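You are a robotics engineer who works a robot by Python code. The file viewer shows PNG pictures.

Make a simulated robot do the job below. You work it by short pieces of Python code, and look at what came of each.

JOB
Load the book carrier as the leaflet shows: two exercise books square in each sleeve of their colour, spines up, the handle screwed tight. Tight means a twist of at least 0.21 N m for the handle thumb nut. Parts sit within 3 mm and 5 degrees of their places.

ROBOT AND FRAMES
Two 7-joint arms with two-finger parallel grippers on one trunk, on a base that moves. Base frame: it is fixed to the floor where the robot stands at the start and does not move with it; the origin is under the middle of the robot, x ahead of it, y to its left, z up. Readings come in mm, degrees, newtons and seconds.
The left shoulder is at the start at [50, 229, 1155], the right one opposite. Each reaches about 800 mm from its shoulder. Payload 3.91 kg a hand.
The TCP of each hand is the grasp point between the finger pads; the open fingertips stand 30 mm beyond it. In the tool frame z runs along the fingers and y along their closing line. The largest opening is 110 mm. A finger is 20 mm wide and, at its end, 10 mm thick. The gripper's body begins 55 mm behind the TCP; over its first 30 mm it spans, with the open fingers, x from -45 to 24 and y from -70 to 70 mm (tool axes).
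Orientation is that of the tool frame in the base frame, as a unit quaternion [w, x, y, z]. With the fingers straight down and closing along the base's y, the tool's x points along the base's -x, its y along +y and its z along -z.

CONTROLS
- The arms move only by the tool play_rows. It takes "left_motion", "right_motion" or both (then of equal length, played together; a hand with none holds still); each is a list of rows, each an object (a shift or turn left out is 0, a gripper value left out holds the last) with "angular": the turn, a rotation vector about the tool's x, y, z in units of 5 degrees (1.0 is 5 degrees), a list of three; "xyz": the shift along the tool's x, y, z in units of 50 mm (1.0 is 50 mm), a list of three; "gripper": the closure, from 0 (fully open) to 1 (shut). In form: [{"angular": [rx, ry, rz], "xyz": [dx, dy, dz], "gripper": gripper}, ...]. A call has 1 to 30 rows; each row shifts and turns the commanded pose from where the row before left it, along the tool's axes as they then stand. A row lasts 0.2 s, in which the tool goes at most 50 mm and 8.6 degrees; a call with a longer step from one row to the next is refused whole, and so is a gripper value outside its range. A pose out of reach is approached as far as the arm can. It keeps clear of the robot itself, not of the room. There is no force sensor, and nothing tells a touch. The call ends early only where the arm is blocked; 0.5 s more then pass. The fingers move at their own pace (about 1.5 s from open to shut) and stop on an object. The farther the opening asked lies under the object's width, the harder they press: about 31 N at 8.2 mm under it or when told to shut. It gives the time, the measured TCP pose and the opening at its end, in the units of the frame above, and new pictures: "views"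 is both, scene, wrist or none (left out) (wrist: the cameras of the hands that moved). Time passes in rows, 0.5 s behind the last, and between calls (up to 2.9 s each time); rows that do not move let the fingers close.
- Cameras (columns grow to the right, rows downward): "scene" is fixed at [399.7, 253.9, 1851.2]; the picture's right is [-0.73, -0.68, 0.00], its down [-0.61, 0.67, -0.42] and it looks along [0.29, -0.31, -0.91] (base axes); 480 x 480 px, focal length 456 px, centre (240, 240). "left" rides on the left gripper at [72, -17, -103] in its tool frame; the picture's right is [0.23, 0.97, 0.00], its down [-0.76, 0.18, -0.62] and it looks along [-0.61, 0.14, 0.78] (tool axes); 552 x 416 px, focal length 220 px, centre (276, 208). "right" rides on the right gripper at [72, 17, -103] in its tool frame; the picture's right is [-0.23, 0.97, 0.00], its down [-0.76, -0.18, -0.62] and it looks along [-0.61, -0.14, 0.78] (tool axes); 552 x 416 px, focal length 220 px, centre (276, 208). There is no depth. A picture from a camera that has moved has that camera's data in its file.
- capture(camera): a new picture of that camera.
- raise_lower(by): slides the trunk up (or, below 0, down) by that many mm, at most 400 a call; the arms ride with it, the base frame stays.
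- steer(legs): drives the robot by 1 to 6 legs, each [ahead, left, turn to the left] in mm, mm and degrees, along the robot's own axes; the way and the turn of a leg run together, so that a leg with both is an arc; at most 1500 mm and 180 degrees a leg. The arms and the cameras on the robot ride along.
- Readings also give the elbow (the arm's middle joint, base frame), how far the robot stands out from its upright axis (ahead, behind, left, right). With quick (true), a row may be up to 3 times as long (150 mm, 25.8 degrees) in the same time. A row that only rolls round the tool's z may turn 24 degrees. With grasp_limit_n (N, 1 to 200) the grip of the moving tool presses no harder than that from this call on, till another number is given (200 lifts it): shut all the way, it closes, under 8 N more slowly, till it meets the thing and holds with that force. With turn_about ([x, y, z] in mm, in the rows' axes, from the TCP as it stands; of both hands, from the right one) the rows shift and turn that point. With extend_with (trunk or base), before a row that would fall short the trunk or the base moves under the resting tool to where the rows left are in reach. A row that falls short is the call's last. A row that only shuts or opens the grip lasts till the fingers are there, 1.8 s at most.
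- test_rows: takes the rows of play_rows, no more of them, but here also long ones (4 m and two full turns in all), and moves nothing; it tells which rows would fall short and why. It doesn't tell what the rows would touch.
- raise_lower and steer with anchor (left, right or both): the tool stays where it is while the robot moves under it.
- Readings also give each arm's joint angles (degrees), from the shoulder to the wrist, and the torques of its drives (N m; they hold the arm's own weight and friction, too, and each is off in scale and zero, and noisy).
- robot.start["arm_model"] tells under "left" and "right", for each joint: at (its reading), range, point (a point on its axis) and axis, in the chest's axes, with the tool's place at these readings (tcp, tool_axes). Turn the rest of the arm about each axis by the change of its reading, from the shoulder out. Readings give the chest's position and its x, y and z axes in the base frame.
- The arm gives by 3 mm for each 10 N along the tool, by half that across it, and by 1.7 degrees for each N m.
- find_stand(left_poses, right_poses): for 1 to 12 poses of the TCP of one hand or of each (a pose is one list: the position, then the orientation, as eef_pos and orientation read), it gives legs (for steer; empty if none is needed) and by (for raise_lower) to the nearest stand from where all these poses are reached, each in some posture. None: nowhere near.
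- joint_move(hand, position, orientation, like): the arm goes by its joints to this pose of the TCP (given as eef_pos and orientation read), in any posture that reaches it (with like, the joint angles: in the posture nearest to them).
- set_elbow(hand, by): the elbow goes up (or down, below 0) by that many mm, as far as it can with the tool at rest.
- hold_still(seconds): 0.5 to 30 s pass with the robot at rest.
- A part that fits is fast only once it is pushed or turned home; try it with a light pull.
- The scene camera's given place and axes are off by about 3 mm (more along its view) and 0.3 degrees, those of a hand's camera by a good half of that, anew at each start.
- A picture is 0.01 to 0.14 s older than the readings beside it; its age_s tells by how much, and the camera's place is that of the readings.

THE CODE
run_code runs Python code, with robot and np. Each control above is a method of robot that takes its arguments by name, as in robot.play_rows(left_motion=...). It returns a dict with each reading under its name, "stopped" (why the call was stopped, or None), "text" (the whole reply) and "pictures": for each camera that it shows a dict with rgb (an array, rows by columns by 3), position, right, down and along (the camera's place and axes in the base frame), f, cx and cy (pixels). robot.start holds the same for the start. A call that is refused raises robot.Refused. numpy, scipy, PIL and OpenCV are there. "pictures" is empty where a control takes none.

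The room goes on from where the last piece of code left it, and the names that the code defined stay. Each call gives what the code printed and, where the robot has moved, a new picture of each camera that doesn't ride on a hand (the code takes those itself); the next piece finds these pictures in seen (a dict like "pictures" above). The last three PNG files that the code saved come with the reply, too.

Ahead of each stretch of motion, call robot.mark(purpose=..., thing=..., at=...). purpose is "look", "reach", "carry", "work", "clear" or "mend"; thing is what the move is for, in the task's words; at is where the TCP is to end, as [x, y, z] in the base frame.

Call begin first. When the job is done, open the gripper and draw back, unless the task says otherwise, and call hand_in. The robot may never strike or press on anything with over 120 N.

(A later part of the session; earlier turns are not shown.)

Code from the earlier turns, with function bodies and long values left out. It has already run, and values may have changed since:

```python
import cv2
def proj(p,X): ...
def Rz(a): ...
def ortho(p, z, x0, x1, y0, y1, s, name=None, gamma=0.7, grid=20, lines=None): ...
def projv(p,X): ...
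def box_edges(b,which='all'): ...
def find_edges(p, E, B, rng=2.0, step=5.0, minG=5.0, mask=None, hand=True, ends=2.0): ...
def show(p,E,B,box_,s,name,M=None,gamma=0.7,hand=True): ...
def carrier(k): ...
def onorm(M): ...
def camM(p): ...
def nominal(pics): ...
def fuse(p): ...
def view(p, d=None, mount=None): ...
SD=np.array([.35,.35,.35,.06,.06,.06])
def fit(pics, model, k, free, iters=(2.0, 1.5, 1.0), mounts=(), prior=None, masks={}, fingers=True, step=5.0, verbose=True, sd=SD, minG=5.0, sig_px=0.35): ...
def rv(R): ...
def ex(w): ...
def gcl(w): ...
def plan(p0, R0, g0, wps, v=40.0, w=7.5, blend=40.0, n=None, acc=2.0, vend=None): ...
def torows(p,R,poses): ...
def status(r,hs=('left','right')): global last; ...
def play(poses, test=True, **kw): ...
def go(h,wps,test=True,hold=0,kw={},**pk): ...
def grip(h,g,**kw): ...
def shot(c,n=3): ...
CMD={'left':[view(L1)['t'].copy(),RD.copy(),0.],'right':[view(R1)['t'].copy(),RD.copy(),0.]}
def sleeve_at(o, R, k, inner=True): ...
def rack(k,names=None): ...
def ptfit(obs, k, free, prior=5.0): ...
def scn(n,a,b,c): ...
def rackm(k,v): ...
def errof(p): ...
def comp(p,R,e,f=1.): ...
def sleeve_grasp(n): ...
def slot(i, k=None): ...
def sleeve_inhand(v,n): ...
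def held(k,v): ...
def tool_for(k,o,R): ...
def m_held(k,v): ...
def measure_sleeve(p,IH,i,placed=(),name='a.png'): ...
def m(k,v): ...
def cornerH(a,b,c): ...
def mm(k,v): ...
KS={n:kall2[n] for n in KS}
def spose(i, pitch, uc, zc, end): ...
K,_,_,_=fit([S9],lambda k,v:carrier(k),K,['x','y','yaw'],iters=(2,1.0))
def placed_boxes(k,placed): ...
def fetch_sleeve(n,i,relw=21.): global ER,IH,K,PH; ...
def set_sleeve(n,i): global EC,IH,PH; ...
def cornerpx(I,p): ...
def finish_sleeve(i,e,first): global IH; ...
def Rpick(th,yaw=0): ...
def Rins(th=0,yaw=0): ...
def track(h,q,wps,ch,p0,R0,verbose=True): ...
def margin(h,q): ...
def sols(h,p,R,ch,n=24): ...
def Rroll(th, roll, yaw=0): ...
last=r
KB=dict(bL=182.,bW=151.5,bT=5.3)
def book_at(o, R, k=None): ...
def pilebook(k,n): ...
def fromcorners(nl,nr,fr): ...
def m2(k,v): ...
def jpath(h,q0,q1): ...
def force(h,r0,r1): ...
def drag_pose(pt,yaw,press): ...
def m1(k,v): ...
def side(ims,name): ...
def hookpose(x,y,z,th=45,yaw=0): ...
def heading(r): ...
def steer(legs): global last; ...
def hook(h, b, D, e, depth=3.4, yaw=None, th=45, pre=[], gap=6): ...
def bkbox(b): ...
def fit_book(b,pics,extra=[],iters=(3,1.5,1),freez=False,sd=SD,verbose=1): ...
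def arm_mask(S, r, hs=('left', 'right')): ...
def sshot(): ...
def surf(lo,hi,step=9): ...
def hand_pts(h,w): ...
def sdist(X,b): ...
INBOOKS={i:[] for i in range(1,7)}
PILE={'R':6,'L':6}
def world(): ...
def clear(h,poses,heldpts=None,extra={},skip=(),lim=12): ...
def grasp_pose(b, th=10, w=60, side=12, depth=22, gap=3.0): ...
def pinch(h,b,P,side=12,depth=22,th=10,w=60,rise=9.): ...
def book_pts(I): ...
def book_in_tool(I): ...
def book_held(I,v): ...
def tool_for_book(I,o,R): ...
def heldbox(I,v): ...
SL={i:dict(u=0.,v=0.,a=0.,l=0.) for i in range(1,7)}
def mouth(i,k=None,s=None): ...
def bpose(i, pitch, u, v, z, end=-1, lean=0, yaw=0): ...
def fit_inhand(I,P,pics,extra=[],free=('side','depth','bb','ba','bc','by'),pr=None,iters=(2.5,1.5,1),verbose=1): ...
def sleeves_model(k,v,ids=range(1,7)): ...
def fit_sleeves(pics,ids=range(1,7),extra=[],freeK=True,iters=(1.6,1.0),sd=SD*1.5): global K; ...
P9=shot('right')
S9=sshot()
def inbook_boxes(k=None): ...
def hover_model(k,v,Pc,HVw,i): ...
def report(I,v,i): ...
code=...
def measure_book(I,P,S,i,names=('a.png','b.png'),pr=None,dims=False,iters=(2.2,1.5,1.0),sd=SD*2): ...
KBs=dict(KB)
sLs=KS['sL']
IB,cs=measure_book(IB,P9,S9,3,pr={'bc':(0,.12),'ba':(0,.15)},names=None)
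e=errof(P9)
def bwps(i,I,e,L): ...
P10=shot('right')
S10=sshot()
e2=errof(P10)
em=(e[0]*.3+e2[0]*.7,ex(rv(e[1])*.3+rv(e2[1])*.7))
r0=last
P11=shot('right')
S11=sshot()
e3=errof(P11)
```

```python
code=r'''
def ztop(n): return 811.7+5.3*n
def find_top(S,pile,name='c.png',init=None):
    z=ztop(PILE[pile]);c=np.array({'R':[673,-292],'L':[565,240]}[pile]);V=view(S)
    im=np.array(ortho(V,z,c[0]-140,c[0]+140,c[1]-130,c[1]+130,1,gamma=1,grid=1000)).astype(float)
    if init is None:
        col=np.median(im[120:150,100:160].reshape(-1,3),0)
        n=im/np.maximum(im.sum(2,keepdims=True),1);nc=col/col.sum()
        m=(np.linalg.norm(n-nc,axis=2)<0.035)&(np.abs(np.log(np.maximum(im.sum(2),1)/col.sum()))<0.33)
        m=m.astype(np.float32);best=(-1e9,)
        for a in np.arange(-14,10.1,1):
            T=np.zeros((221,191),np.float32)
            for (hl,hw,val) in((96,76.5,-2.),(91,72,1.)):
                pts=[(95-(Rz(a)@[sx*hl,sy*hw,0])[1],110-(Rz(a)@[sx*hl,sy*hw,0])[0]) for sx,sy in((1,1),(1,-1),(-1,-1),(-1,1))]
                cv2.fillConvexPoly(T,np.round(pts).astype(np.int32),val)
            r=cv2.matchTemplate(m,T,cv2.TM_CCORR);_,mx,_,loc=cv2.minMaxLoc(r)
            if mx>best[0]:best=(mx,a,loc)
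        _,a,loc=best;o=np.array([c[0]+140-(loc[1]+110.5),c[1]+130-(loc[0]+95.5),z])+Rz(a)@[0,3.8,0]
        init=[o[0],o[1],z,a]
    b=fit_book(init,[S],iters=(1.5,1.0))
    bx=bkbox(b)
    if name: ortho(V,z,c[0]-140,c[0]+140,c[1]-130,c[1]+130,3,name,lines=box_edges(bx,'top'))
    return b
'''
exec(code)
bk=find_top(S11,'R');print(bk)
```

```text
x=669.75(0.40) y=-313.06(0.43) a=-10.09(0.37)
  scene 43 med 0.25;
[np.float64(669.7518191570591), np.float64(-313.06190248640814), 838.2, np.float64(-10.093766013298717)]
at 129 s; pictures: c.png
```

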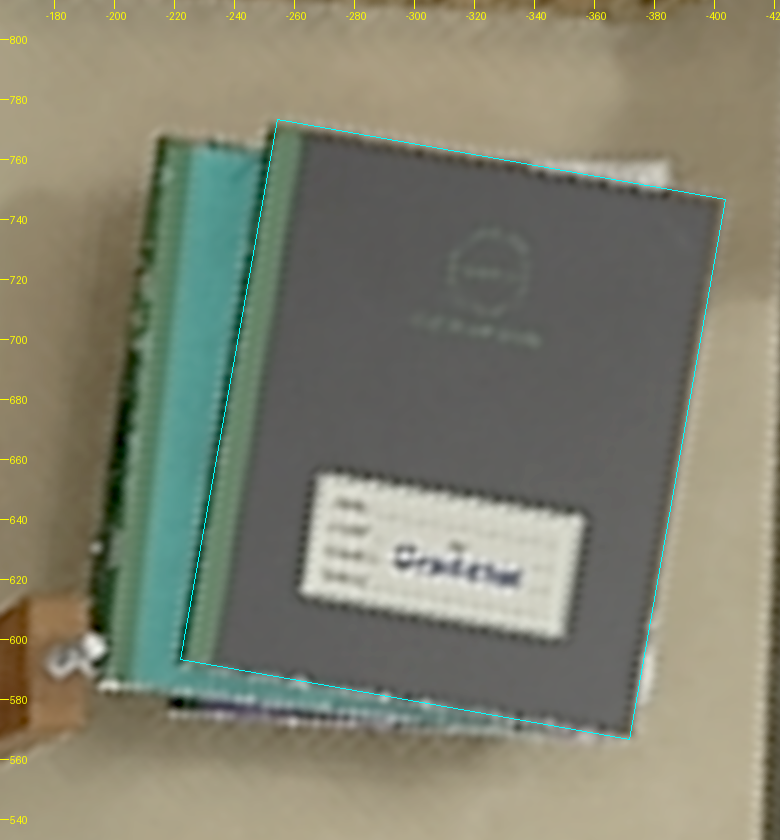

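```python
code=r'''
EH={'right':(np.array([-0.5,0.8,-0.6]),np.eye(3)),'left':(np.zeros(3),np.eye(3))}
def hook_wps(b,xf,e,depth=3.4,yaw=-2.,th=45,w=50,dy=0.):
    R=Rins(th,yaw);Q=Rz(yaw);off=R@np.array([-10,0,30]);ramp=depth/np.tan(np.radians(th))
    c=np.array(b[:3])+Q@np.array([0,dy,0]);da=np.radians(b[3]-yaw)
    far=KB['bL']/2/np.cos(da)+(w/2+10)*abs(np.tan(da))-dy*np.tan(da)
    p0=c+Q@np.array([far+ramp+5,0,-depth])-off;p1=c+Q@np.array([xf-c[0]+ramp,0,-depth])-off
    return [comp(p0+[0,0,14],R,e)+(gcl(w),7),comp(p0,R,e)+(None,2.5),comp(p1,R,e)+(None,)]
def let_go(h,i,v,thing,w=12.):
    c=CMD[h][0].copy();ax=mouth(i)[1][:,0]
    robot.mark(purpose='clear',thing=thing,at=(c-ax*40).tolist())
    grip(h,gcl(w));INBOOKS[i].append(v)
    return [(c-ax*24,None,None,0),(c-ax*52+[0,0,5],None,None,22)]
def reach_hook(h,wps,b,xf,thing,**kw):
    w=hook_wps(b,xf,EH[h],**kw)
    via={'right':[([455,min(wps[-1][0][1],0)-45,1035],Rins(8,-2),gcl(30),55),([620,-265,1015],Rins(32,-2),gcl(50),70)],
         'left':[([435,max(wps[-1][0][1],0)+45,1035],Rins(8,-2),gcl(30),55),([540,225,1015],Rins(32,-2),gcl(50),70)]}[h]
    ps=plan(*CMD[h],wps+via+[(w[0][0]+[-5,0,30],w[0][1],None,20),w[0]],v=40,w=7,vend=3)
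    cl=clear(h,ps,extra={'top':bkbox(b)},lim=10)
    if any(v[0]<6 and v[1]>3 for v in cl.values()):raise RuntimeError('path')
    robot.mark(purpose='reach',thing=thing,at=w[1][0].tolist())
    play({h:ps})
def do_hook(h,b,xf,thing,pile,**kw):
    P=shot(h);e=errof(P);print(' e',e[0],np.degrees(rv(e[1])))
    e=((e[0]*.7+EH[h][0]*.3),ex(rv(e[1])*.5))
    w=hook_wps(b,xf,e,**kw)
    robot.mark(purpose='work',thing=thing,at=w[-1][0].tolist())
    go(h,w[1:],v=9)
    P=shot(h);S=sshot();v=view(P);tip=v['t']+v['R']@np.array([-10,0,30]);e2=errof(P);print(' tip edge',tip,'depth',b[2]-tip[2],'e',e2[0])
    EH[h]=((e[0]+e2[0])/2,np.eye(3))
    yaw=kw.get('yaw',-2.)
    best=None
    for a in np.unique(np.round(np.linspace(yaw,b[3],4),1)):
        for dy in(-6,-3,0,3,6):
            g=np.array(b[:3]);g[1]+=dy+(xf-91.4-b[0])*np.tan(np.radians(yaw));g[0]=xf+1-KB['bL']/2-(40*abs(np.tan(np.radians(a-yaw))))
            bx=bkbox([*g,a]);E=box_edges(bx,'top');sc=0
            for p in(P,S):
                M=find_edges(view(p),E,[bx],1.5 if p is P else 0.8,6,8,mask=p.get('mask'));sc+=np.minimum(M[:,6],30).sum()
            if best is None or sc>best[0]:best=(sc,[*g,a])
    b2=fit_book(best[1],[P,S],iters=(3,1.5,1))
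    bx=bkbox(b2);c=proj(view(S),b2[:3])
    side([show(v,box_edges(bx,'top'),[bx],(140,80,480,270),2.3,None),show(view(S),box_edges(bx,'top'),[bx],(c[0]-65,c[1]-65,c[0]+65,c[1]+65),5.5,None)],'a.png')
    return b2
'''
exec(code)
c=CMD['right'][0]
go('right',[(c+[0,-1.2,1.5],None,None)],n=1)
w=let_go('right',3,-3.0,'orange exercise book')
reach_hook('right',w,bk,727,'black exercise book')
bk=do_hook('right',bk,727,'black exercise book','R');print(bk)
```

```text
right t=129.1 pos [474.5   4.4 936.8] err [0.24 2.1  1.62] rot [ 0.14 -0.36 -0.14] w 4.8 q [44, 13, -91, 107, -47, -96, -92] elb [293, -288, 940] ch 1158.4
right t=129.7 pos [474.    3.3 934.6] err [-0.26  1.   -0.58] rot [-0.1  -0.04 -0.06] w 11.4 q [44, 14, -91, 107, -46, -96, -92] elb [295, -290, 938] ch 1158.3
close: {('fing', 'bk3'): (-4.5, 0)} rows 19
right t=134.2 pos [ 761.6 -317.7  877.7] err [-0.15 -0.64  0.02] rot [0.43 0.07 0.07] w 49.8 q [62, 28, -55, 48, 43, -45, -158] elb [336, -367, 1036] ch 1158.0
 e [-0.29 -0.77 -0.49] [ 0.32 -0.01  0.04]
right t=136.3 pos [ 716.6 -312.7  864.3] err [0.02 1.69 0.69] rot [ 0.17  0.07 -0.09] w 49.8 q [54, 36, -55, 66, 37, -49, -147] elb [297, -406, 1016] ch 1158.0
 tip edge [ 730.06 -314.57  835.57] depth 2.6291066253112376 e [-0.61  0.33  0.27]
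x=634.32(0.29) y=-317.57(0.51) a=-5.01(0.22)
  right 24 med 0.17;  scene 23 med 0.14;
[np.float64(634.3217412994895), np.float64(-317.5717107036784), np.float64(838.2), np.float64(-5.00601236138942)]
at 136 s; pictures: scene, a.png
```

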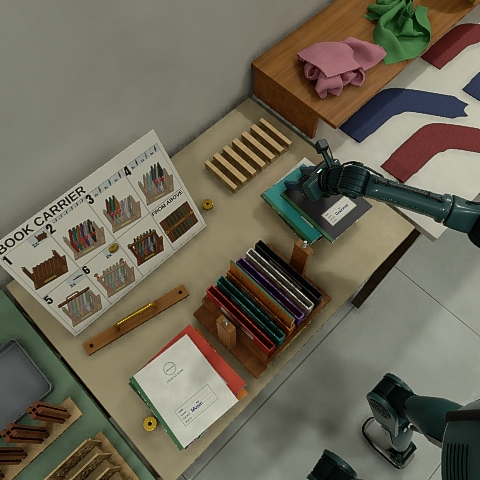

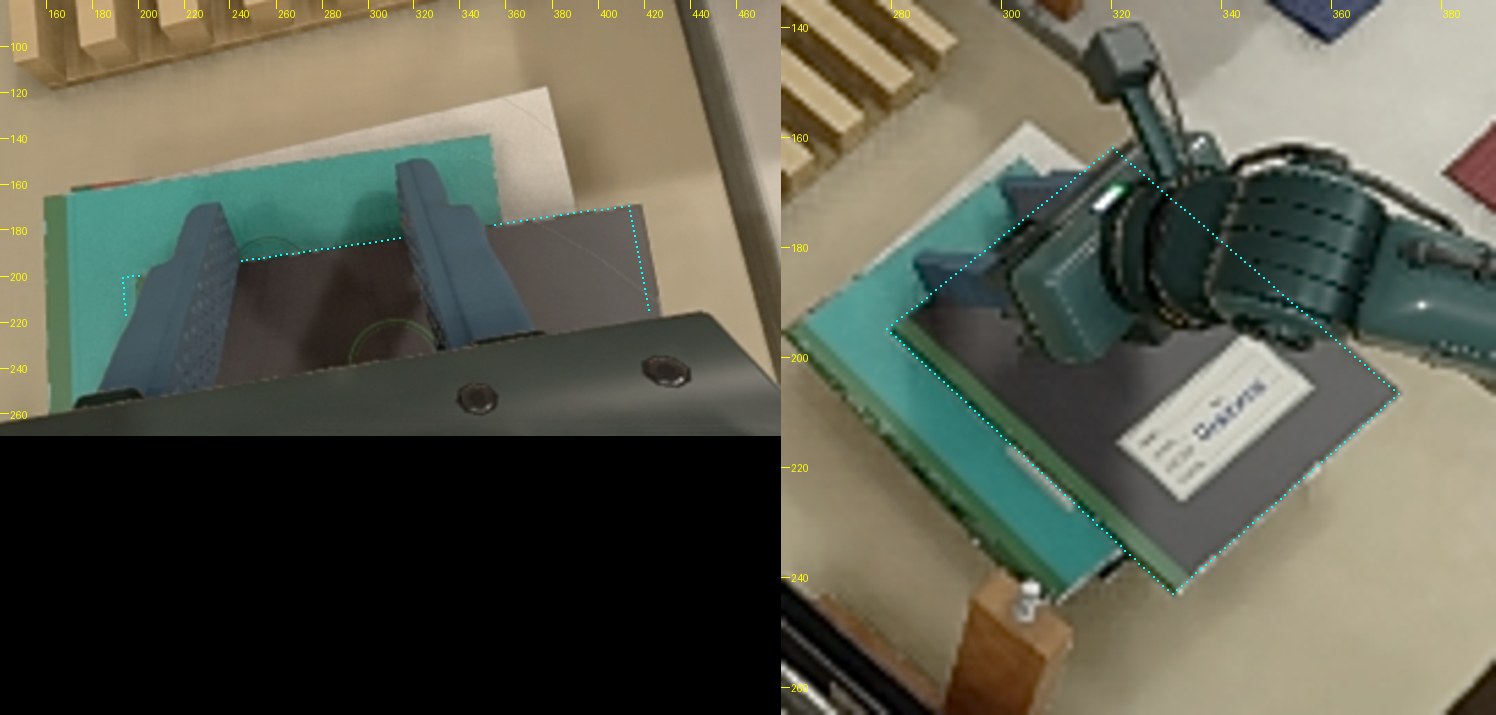

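```python
code=r'''
def to_pregrasp(h,b,pile,thing,th=10,w=60,side_=12):
    pg,Rg=grasp_pose(b,th,w,side_);pre=pg-Rz(b[3])@np.array([36,0,0]);c=CMD[h][0];PILE[pile]-=1
    mid=np.array([pre[0]+62,(c[1]+pre[1])/2-(15 if pile=='R' else 0),b[2]+102])
    ps=plan(*CMD[h],[(c+[0,0,35],None,None,20),(mid,Rroll(25,45,b[3]),gcl(w),60),(pre+[-12,0,45],Rg,None,30),(pre,Rg,None)],v=38,w=8,vend=3)
    cl=clear(h,ps,extra={'top':bkbox(b)},lim=12)
    if any(v[0]<5 and v[1]>1 for v in cl.values()):raise RuntimeError('path')
    robot.mark(purpose='reach',thing=thing,at=pg.tolist())
    play({h:ps})
    P=shot(h);S=sshot()
    b=fit_book(b,[S],iters=(2.5,1.5,1),verbose=0)
    b=fit_book(b,[P,S],iters=(1.5,1))
    bx=bkbox(b);c=proj(view(S),b[:3])
    side([show(view(P),box_edges(bx),[bx],(170,60,380,270),3.4,None),show(view(S),box_edges(bx,'top'),[bx],(c[0]-65,c[1]-65,c[0]+65,c[1]+65),5.5,None)],'b.png')
    return b,P
'''
exec(code)
bk,PG=to_pregrasp('right',bk,'R','black exercise book')
```

```text
close: {('fing', 'pileR'): (7.1, 0), ('fing', 'top'): (3.1, 0)} rows 16
right t=139.8 pos [ 511.6 -242.6  859.8] err [ 1.28 -0.03 -1.03] rot [-0.14  0.05  0.13] w 59.8 q [35, 54, -80, 115, -41, -68, -165] elb [197, -481, 998] ch 1157.9
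x=633.75(0.33) y=-319.08(0.41) a=-4.82(0.30)
  right 42 med 0.09;  scene 41 med 0.27;
at 140 s; pictures: scene, b.png
```

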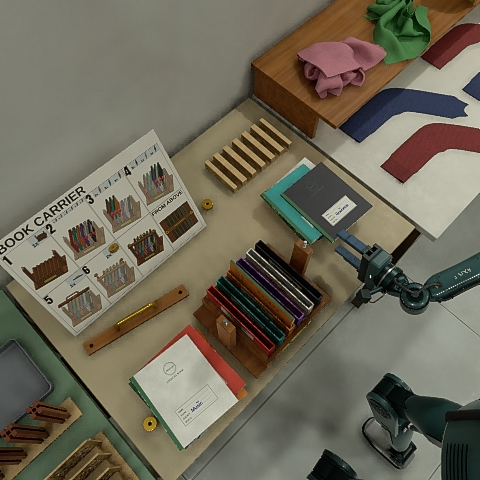

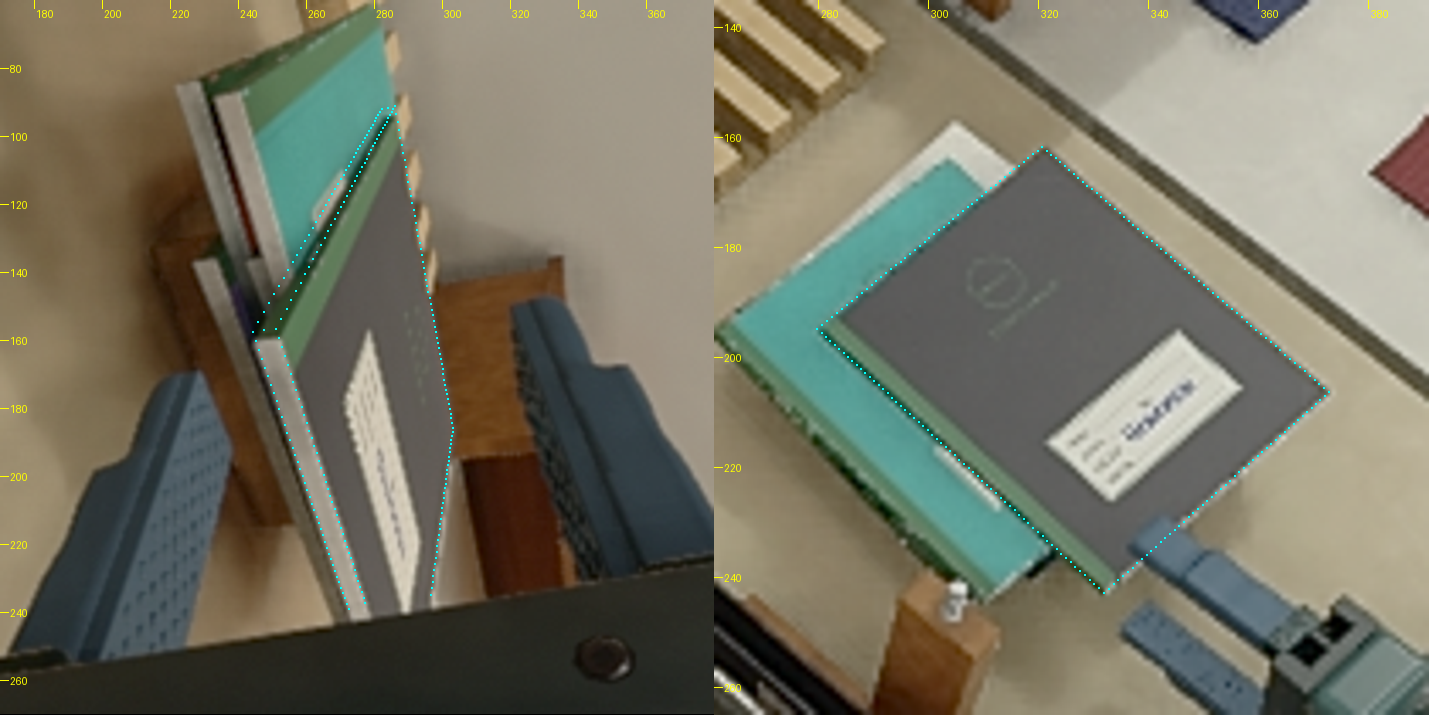

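```python
code=r'''
EI={'right':(np.array([0.6,0.8,0.5]),np.eye(3)),'left':(np.zeros(3),np.eye(3))}
PRB={'bc':(0,.12),'ba':(0,.15)}
def take_and_carry(h,b,P,i,thing,side_=12.,hov=(-3,3,0,9,0),th=10,w=60,rise=9.):
    pinch(h,b,P,side=side_,th=th,w=w,rise=rise)
    if not 3.5<last[h+'_grip_width']<6.5: raise RuntimeError('grip')
    I=dict(side=side_,depth=22.,by=0.,ba=0.,bb=0.,bc=0.)
    P=shot(h);S=sshot();I=fit_inhand(I,P,[P,S],iters=(3,2,1))
    I['ba']=I['bc']=0.
    return carry(h,b,I,i,thing,hov)
def carry(h,b,I,i,thing,hov):
    ph,Rh=comp(*tool_for_book(I,*bpose(i,*hov[:4],lean=hov[4])),EI[h])
    c=CMD[h][0];a=b[3]
    if h=='right':
        wp=[(c+[-5,0,70],Rroll(2,8,a),None,35),([525,-198,1085],Rroll(0,45,a),None,60)]
        wp+=[([ph[0]+15,-75,1152],Rh,None,50),([ph[0]+3,ph[1],1125],Rh,None,35)] if i<5 else [([ph[0]+15,ph[1]-8,1160],Rh,None,45),([ph[0]+3,ph[1],1100],Rh,None,25)]
    else:
        wp=[(c+[0,0,90],Rroll(2,5,a),None,45),([500,275,1095],Rroll(0,40,a),None,60),([ph[0]+20,150,1158],Rroll(-2,80,-2),None,50),([ph[0]+8,min(ph[1]+10,70),1150],Rh,None,40),([ph[0]+3,ph[1],1100],Rh,None,25)]
    ps=plan(*CMD[h],wp+[(ph,Rh,None)],v=36,w=7,vend=4)
    cl=clear(h,ps,book_pts(I),lim=15)
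    if any(v[0]<9 and 1<v[1]<len(ps)-4 for v in cl.values()):raise RuntimeError('path')
    robot.mark(purpose='carry',thing=thing,at=tool_for_book(I,*bpose(i,0,0,0,-102.5))[0].tolist())
    play({h:ps})
    P=shot(h);S=sshot()
    I,cs=measure_book(I,P,S,i,pr=PRB);e=errof(P);print(' e',e[0],np.degrees(rv(e[1])))
    return I,P
def insert_first(h,I,P,i):
    e=errof(P);e=(e[0]*.6+EI[h][0]*.4,ex(rv(e[1])*.5));r0=last
    go(h,bwps(i,I,e,[(-3,3,0,-4,0,1),(-3,-0.6,0,-6.3,0,1),(-1.5,-0.4,0,-17,0,0)]),v=5,w=1.0)
    P2=shot(h);S=sshot();F=force(h,r0,last);print(' F',F)
    I2,cs=measure_book(I,P2,S,i,pr=PRB,names=('b.png',));e2=errof(P2);print(' e',e2[0],np.degrees(rv(e2[1])))
    if abs(I2['bb']-I['bb'])>0.7 or e2[0][2]-e[0][2]>2.3 or cs[1][2]>-5: raise RuntimeError('blocked')
    em=(e[0]*.4+e2[0]*.6,ex(rv(e[1])*.4+rv(e2[1])*.6));EI[h]=(em[0],np.eye(3));r0=last
    go(h,bwps(i,I,em,[(0,0,-1.5,-40,0,10),(0,-.3,-3.6,-80,0,8),(0,-.3,-3.6,-102.7,0,0)]),v=14,w=1.0,vend=4)
    P3=shot(h);S=sshot();print(' F',force(h,r0,last))
    I3,cs=measure_book(I,P3,S,i,pr=PRB,names=('b.png',));e3=errof(P3);print(' e',e3[0])
    if cs[0][2]>-99 or cs[1][2]>-98: raise RuntimeError('not down')
    return (cs[0][1]+cs[1][1])/2,S
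'''
exec(code)
bk[1]-=1.2
IB,PH=take_and_carry('right',bk,PG,6,'black exercise book')
```

```text
right t=143.5 pos [ 544.9 -247.2  870.8] err [0.33 1.42 0.67] rot [0.17 0.54 0.  ] w 4.9 q [38, 53, -78, 111, -36, -65, -166] elb [209, -473, 1000] ch 1157.9
side=10.23(0.34) depth=23.24(0.41) bb=0.13(0.20) ba=-0.29(0.11) bc=0.44(0.23) by=0.13(0.18)
  right 47 med 0.11;  scene 82 med 0.24;
close: {('held', 'pileR'): (6.4, 0), ('held', 'sl6'): (8.3, 19)} rows 20
right t=147.8 pos [ 466.2  -87.1 1047.4] err [-1.25 -0.2  -0.99] rot [-0.19  0.2  -0.15] w 4.9 q [32, 26, -66, 133, -46, -86, -116] elb [241, -354, 917] ch 1157.9
side=9.67(0.28) depth=23.38(0.37) by=0.15(0.17) ba=-0.09(0.08) bb=0.09(0.20) bc=0.05(0.10) u6=0.16(0.32) v6=-0.09(0.26) a6=0.00(0.14)
  right 95 med 0.26;  scene 686 med 0.14;
   d [-0.12  1.1   0.76  0.03  0.04  0.16]
  near corner [ 0.99 -0.93  7.35] far corner [ 0.78 -0.97 16.02] rot [-0.17 -2.72 -0.02]
 e [-0.73  0.3  -0.52] [-0.22  0.25  0.07]
at 148 s; pictures: scene, a.png
```

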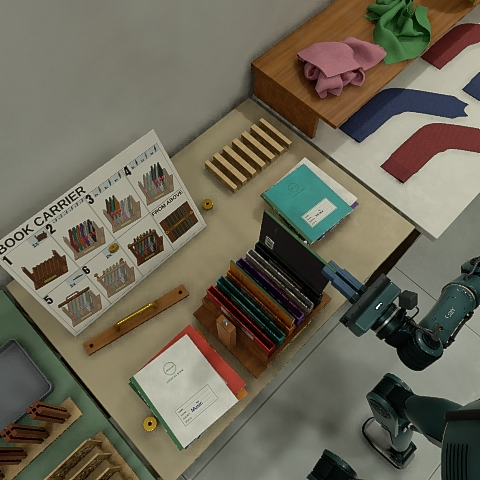

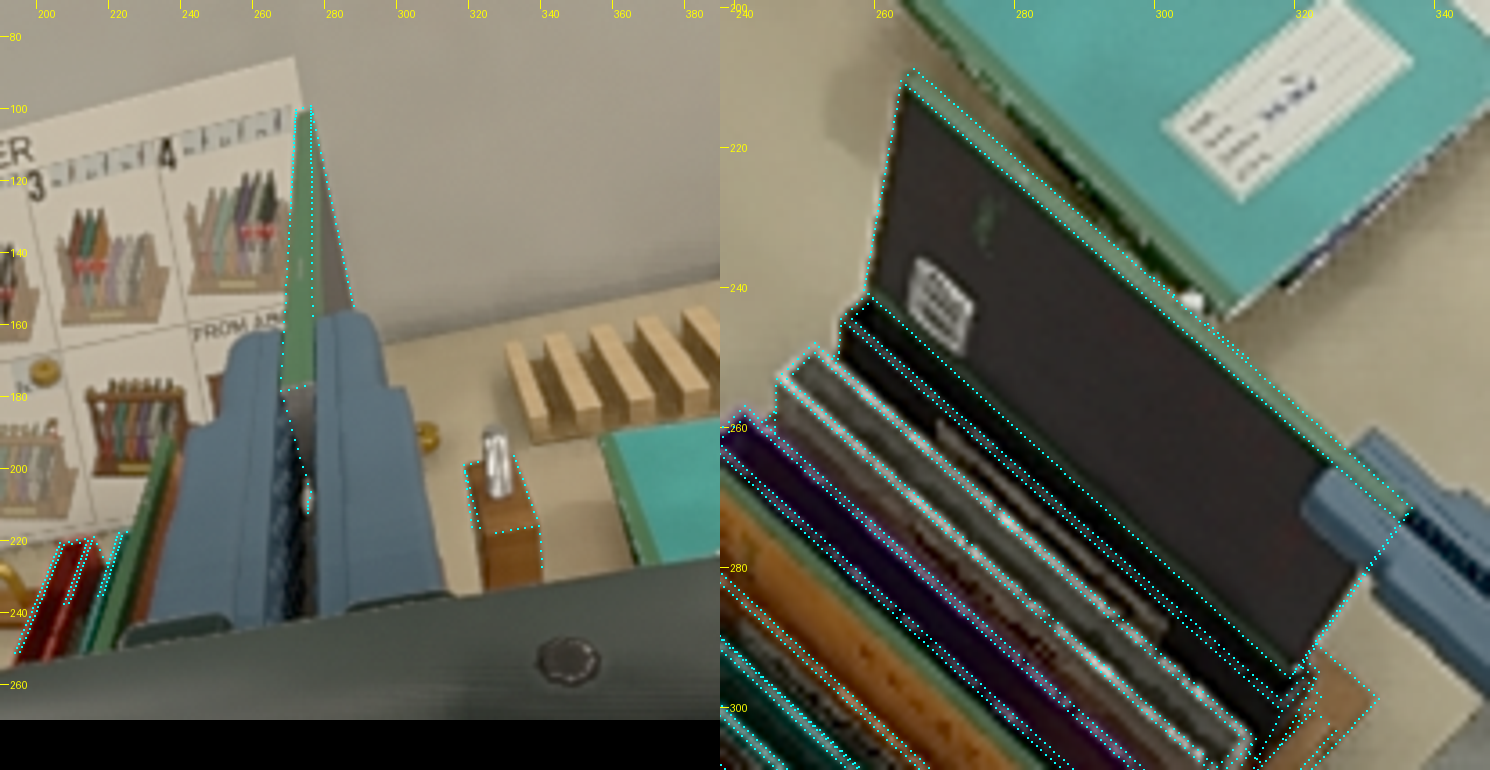

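```python
vv,Sx=insert_first('right',IB,PH,6)
bk=find_top(Sx,'R');print(bk)
```

```text
right t=149.7 pos [ 468.6  -86.1 1024.2] err [0.05 0.54 0.32] rot [ 0.04 -0.09 -0.2 ] w 4.9 q [31, 27, -67, 131, -47, -85, -112] elb [232, -362, 919] ch 1158.0
 F [0.66 0.62 0.21]
side=9.47(0.27) depth=23.06(0.36) by=0.19(0.17) ba=-0.10(0.08) bb=0.32(0.21) bc=0.02(0.12) u6=0.22(0.33) v6=-0.11(0.31) a6=0.01(0.15)
  right 140 med 0.28;  scene 672 med 0.15;
   d [ 0.05  0.76  0.46 -0.07  0.03  0.16]
  near corner [  1.01   0.67 -16.9 ] far corner [  0.91   0.38 -10.78] rot [-0.03 -1.92 -0.09]
 e [-0.07  1.25  0.17] [-0.11 -0.07 -0.04]
right t=151.9 pos [472.2 -90.3 938.6] err [-0.05  0.54  0.37] rot [ 0.18 -0.41 -0.09] w 4.9 q [25, 29, -71, 120, -55, -78, -99] elb [200, -375, 909] ch 1158.1
 F [4.57 1.09 3.11]
side=9.41(0.30) depth=23.13(0.46) by=0.10(0.17) ba=-0.08(0.08) bb=-0.18(0.29) bc=0.01(0.12) u6=0.17(0.39) v6=-0.59(0.21) a6=0.00(0.13)
  right 395 med 0.18;  scene 668 med 0.15;
   d [ 1.01  0.59  0.31 -0.02 -0.12  0.05]
  near corner [   0.75   -3.08 -102.03] far corner [   0.74   -3.39 -101.01] rot [ 0.25 -0.32 -0.1 ]
 e [-0.19  0.36  0.85]
x=667.50(0.39) y=-284.61(0.37) a=-6.54(0.36)
  scene 44 med 0.13;
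[np.float64(667.4991537753718), np.float64(-284.6100984796247), 832.9000000000001, np.float64(-6.540207051425395)]
at 152 s; pictures: scene, b.png, c.png
```

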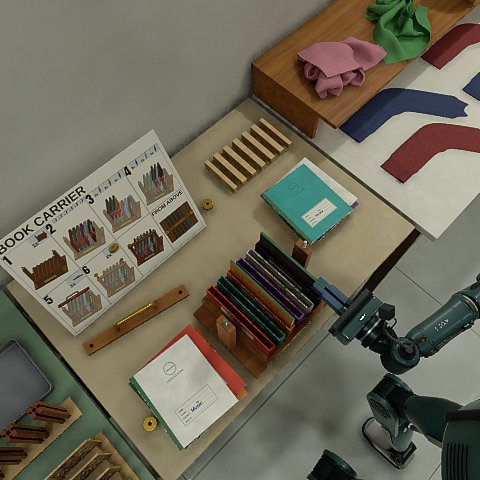

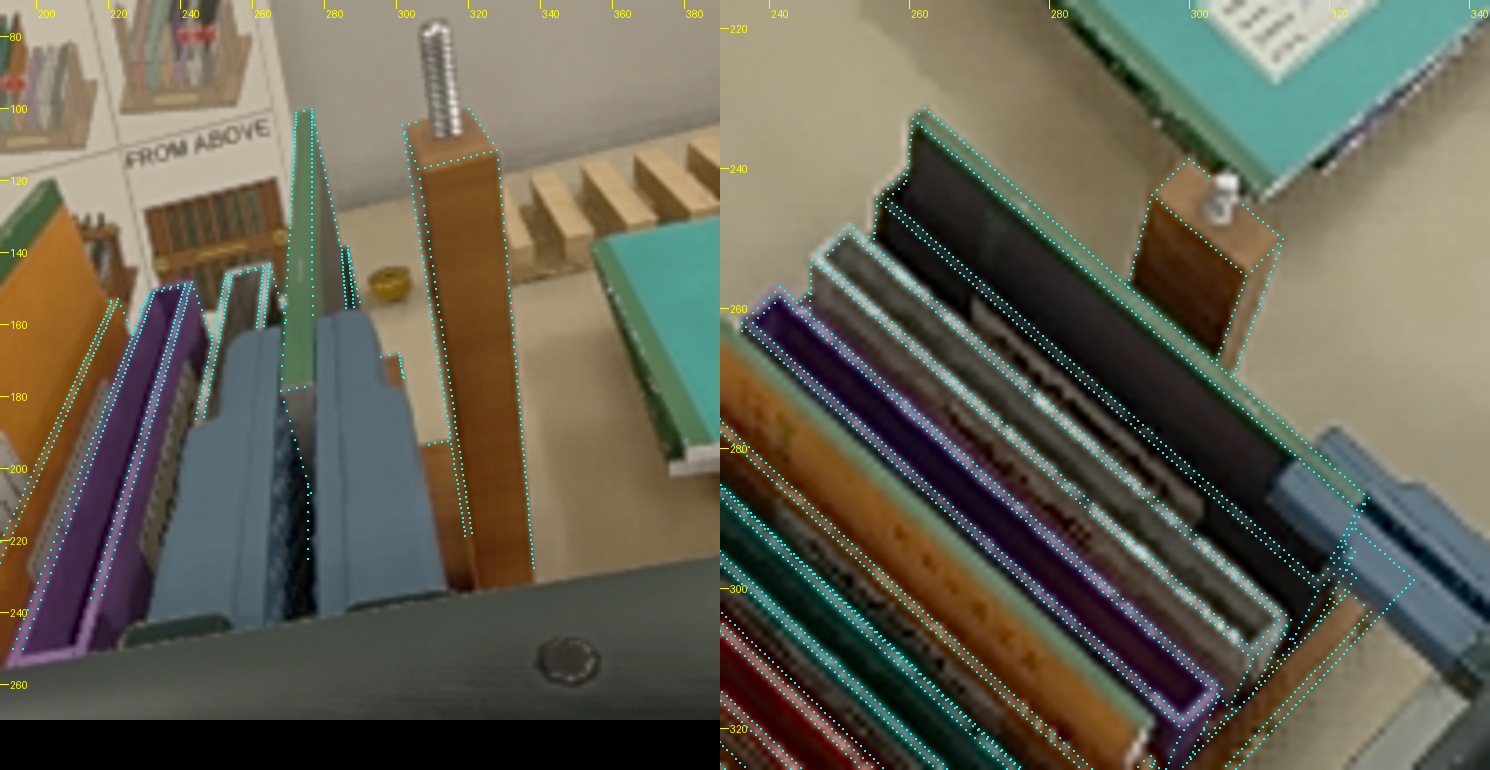

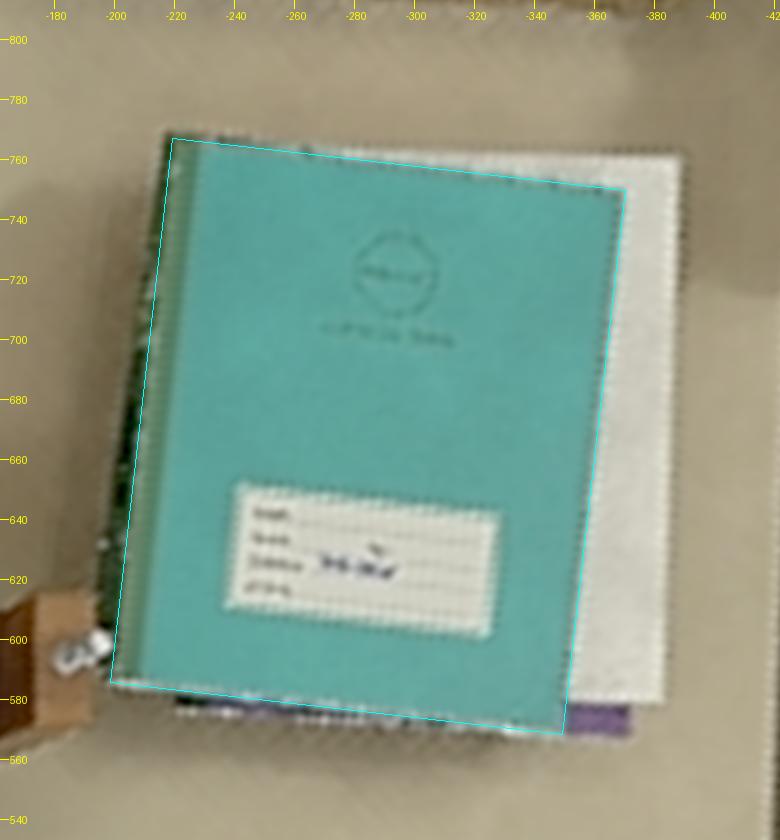

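```python
w=let_go('right',6,vv,'black exercise book')
reach_hook('right',w,bk,730,'teal exercise book')
bk=do_hook('right',bk,730,'teal exercise book','R');print(bk)
bk,PG=to_pregrasp('right',bk,'R','teal exercise book')
```

```text
right t=152.4 pos [471.9 -91.7 937.6] err [-0.35 -0.86 -0.63] rot [ 0.27  0.24 -0.17] w 12.1 q [24, 29, -71, 121, -55, -78, -99] elb [200, -375, 909] ch 1158.0
close: {('fing', 'bk6'): (-5.0, 0)} rows 17
right t=156.3 pos [ 756.7 -289.7  870.4] err [ 0.05 -1.98 -1.51] rot [ 0.17 -0.03  0.09] w 50.0 q [58, 25, -50, 51, 35, -48, -155] elb [329, -359, 1018] ch 1158.0
 e [-0.72 -2.07 -1.49] [ 0.12 -0.08  0.04]
right t=158.1 pos [ 719.5 -285.5  859.6] err [-0.37 -0.53  0.74] rot [ 0.21 -0.22 -0.15] w 50.1 q [51, 30, -48, 65, 30, -52, -148] elb [300, -380, 995] ch 1159.3
 tip edge [ 733.78 -285.66  831.34] depth 1.5584611948825113 e [-0.3  -0.24  0.73]
x=640.23(0.29) y=-289.97(0.35) a=-2.89(0.16)
  right 31 med 0.07;  scene 23 med 0.26;
[np.float64(640.2275528025441), np.float64(-289.96515925030974), np.float64(832.9000000000001), np.float64(-2.8864198054870562)]
close: {('fing', 'pileR'): (7.4, 0), ('fing', 'top'): (2.6, 0)} rows 17
right t=161.9 pos [ 514.1 -219.8  856.2] err [ 0.56 -0.2   0.67] rot [ 0.04  0.39 -0.05] w 59.2 q [32, 50, -77, 114, -42, -67, -168] elb [193, -466, 983] ch 1159.3
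x=639.81(0.35) y=-289.78(0.30) a=-2.49(0.21)
  right 56 med 0.13;  scene 41 med 0.13;
at 162 s; pictures: scene, a.png, b.png
```

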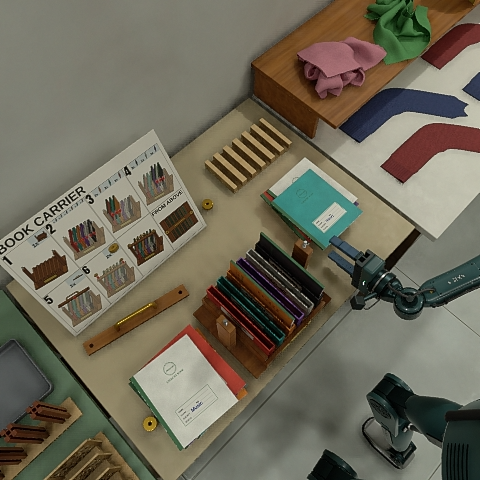

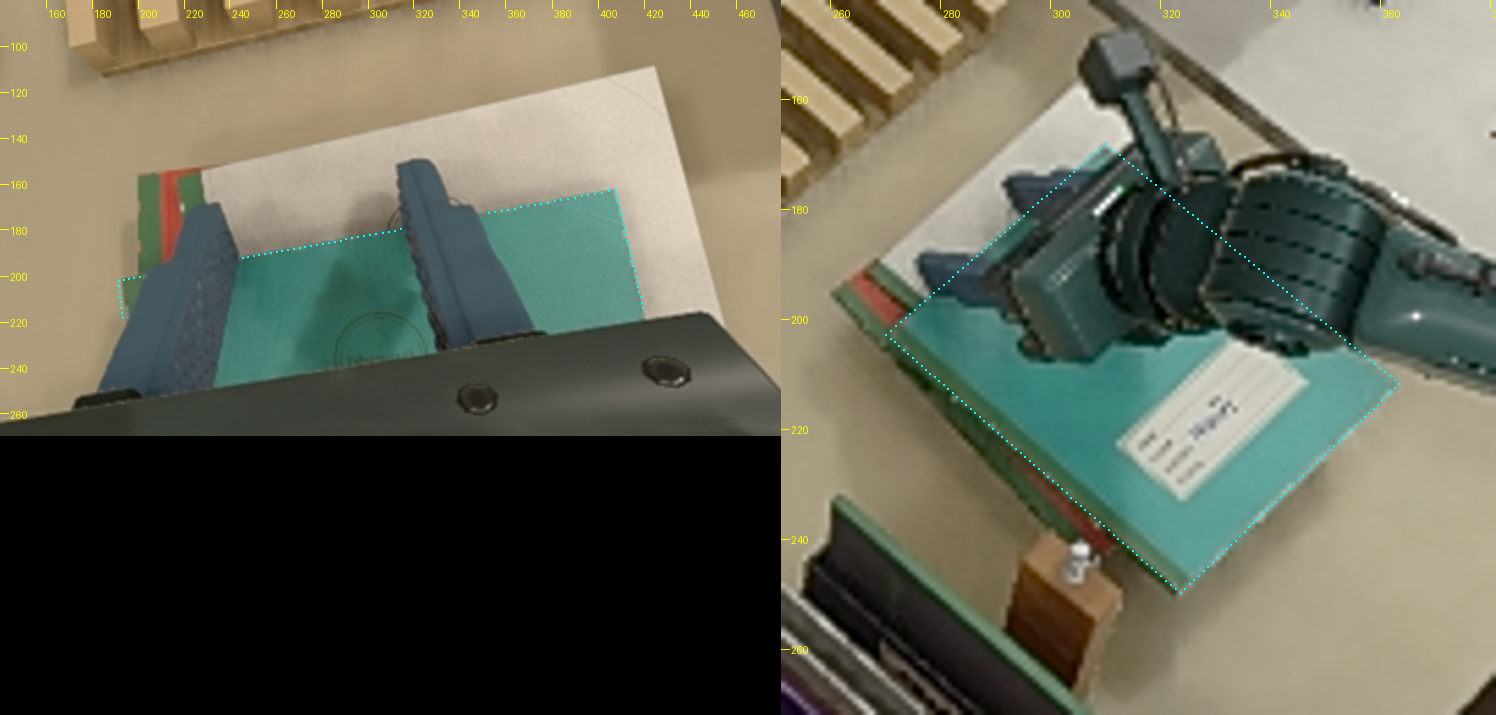

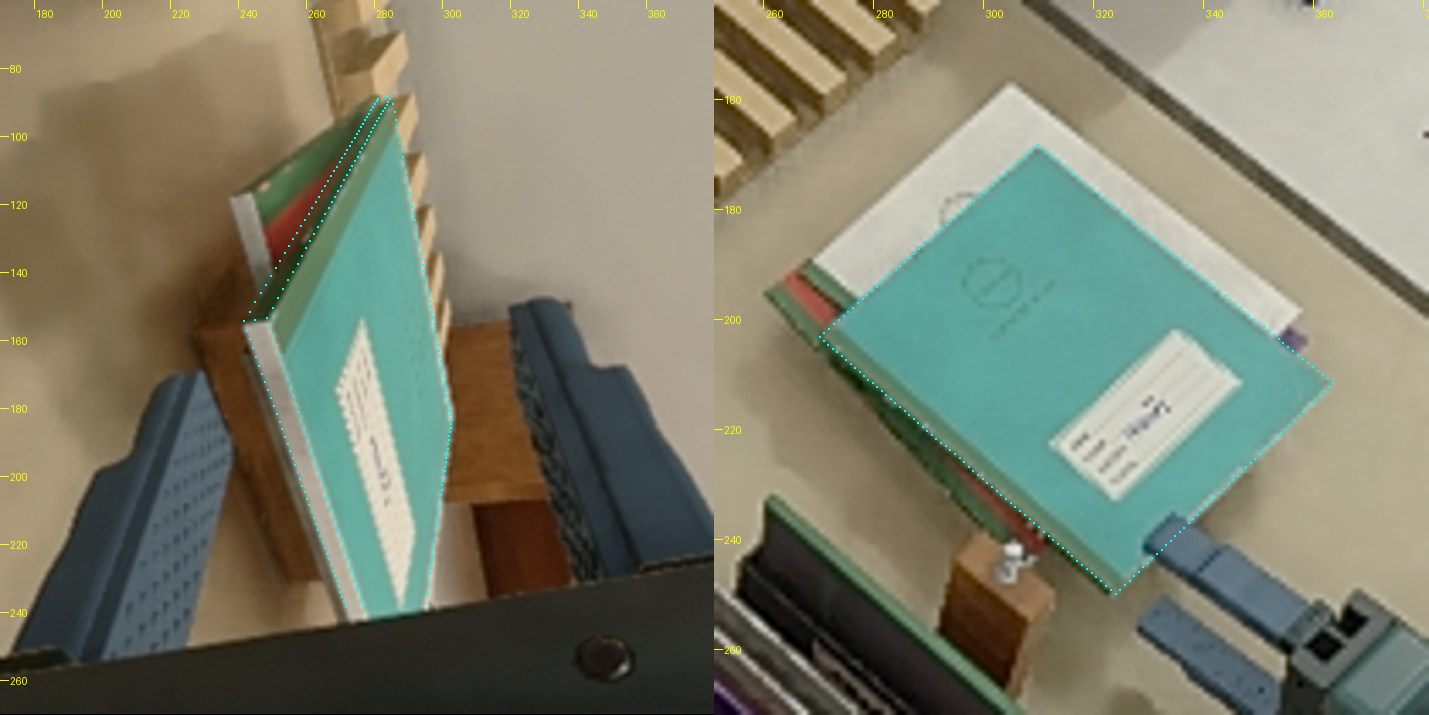

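```python
IB,PH=take_and_carry('right',bk,PG,2,'teal exercise book')
vv,Sx=insert_first('right',IB,PH,2)
bk=find_top(Sx,'R');print(bk)
```

```text
right t=165.5 pos [ 548.7 -221.2  863.1] err [ 0.22 -0.26 -0.26] rot [-0.01  0.48  0.06] w 5.1 q [35, 48, -75, 109, -38, -62, -169] elb [213, -458, 982] ch 1159.2
side=10.34(0.54) depth=22.83(0.49) bb=-0.50(0.30) ba=-0.20(0.11) bc=0.33(0.23) by=0.16(0.19)
  right 42 med 0.08;  scene 84 med 0.25;
close: {('held', 'pileR'): (5.9, 0), ('held', 'sl2'): (8.8, 21)} rows 22
right t=170.3 pos [ 470.7   36.5 1049. ] err [ 0.06 -0.04  0.5 ] rot [0.01 0.1  0.27] w 5.1 q [37, 3, -72, 114, -53, -90, -117] elb [270, -232, 915] ch 1159.3
side=10.25(0.28) depth=23.05(0.38) by=0.24(0.17) ba=-0.03(0.08) bb=-0.45(0.27) bc=-0.05(0.10) u2=-0.04(0.32) v2=0.13(0.22) a2=-0.01(0.13)
  right 112 med 0.17;  scene 564 med 0.16;
   d [ 0.71  0.24 -0.    0.11  0.04  0.19]
  near corner [ 3.34 -1.44  9.51] far corner [ 3.1   0.02 18.76] rot [ 0.02 -2.9   0.46]
 e [ 0.79 -0.56  0.71] [0.06 0.16 0.5 ]
right t=172.3 pos [ 472.2   38.2 1023. ] err [1.44 0.66 0.45] rot [0.06 0.08 0.24] w 5.1 q [35, 3, -74, 112, -54, -89, -114] elb [259, -235, 910] ch 1159.3
 F [0.13 0.31 0.07]
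side=10.11(0.29) depth=22.96(0.39) by=0.16(0.17) ba=-0.05(0.08) bb=-0.57(0.27) bc=0.04(0.11) u2=-0.20(0.32) v2=0.20(0.23) a2=-0.00(0.13)
  right 188 med 0.17;  scene 548 med 0.15;
   d [ 0.03 -0.18  0.7   0.09  0.03  0.05]
  near corner [ -0.08   0.89 -16.34] far corner [ -0.13   0.68 -12.15] rot [ 0.14 -1.31 -0.06]
 e [0.97 0.55 1.24] [0.08 0.14 0.21]
right t=174.4 pos [475.3  33.4 939.3] err [ 1.33 -0.23  2.69] rot [ 0.23 -0.09 -0.12] w 5.1 q [30, 6, -77, 103, -58, -84, -102] elb [236, -253, 890] ch 1159.4
 F [1.34 0.71 3.56]
side=9.64(0.30) depth=23.42(0.48) by=0.14(0.15) ba=-0.11(0.08) bb=-0.52(0.31) bc=0.01(0.12) u2=-0.06(0.41) v2=-0.04(0.19) a2=0.00(0.12)
  right 464 med 0.13;  scene 574 med 0.15;
   d [-0.01  0.54  0.03  0.18  0.    0.17]
  near corner [  -0.32   -2.34 -101.42] far corner [  -0.32   -3.03 -101.1 ] rot [ 0.32 -0.1  -0.22]
 e [1.   0.46 2.77]
x=672.66(0.34) y=-313.38(0.38) a=-1.59(0.33)
  scene 43 med 0.07;
[np.float64(672.6583819794873), np.float64(-313.37974042910565), 827.6, np.float64(-1.5852345594449095)]
at 174 s; pictures: scene, a.png, b.png, c.png
```

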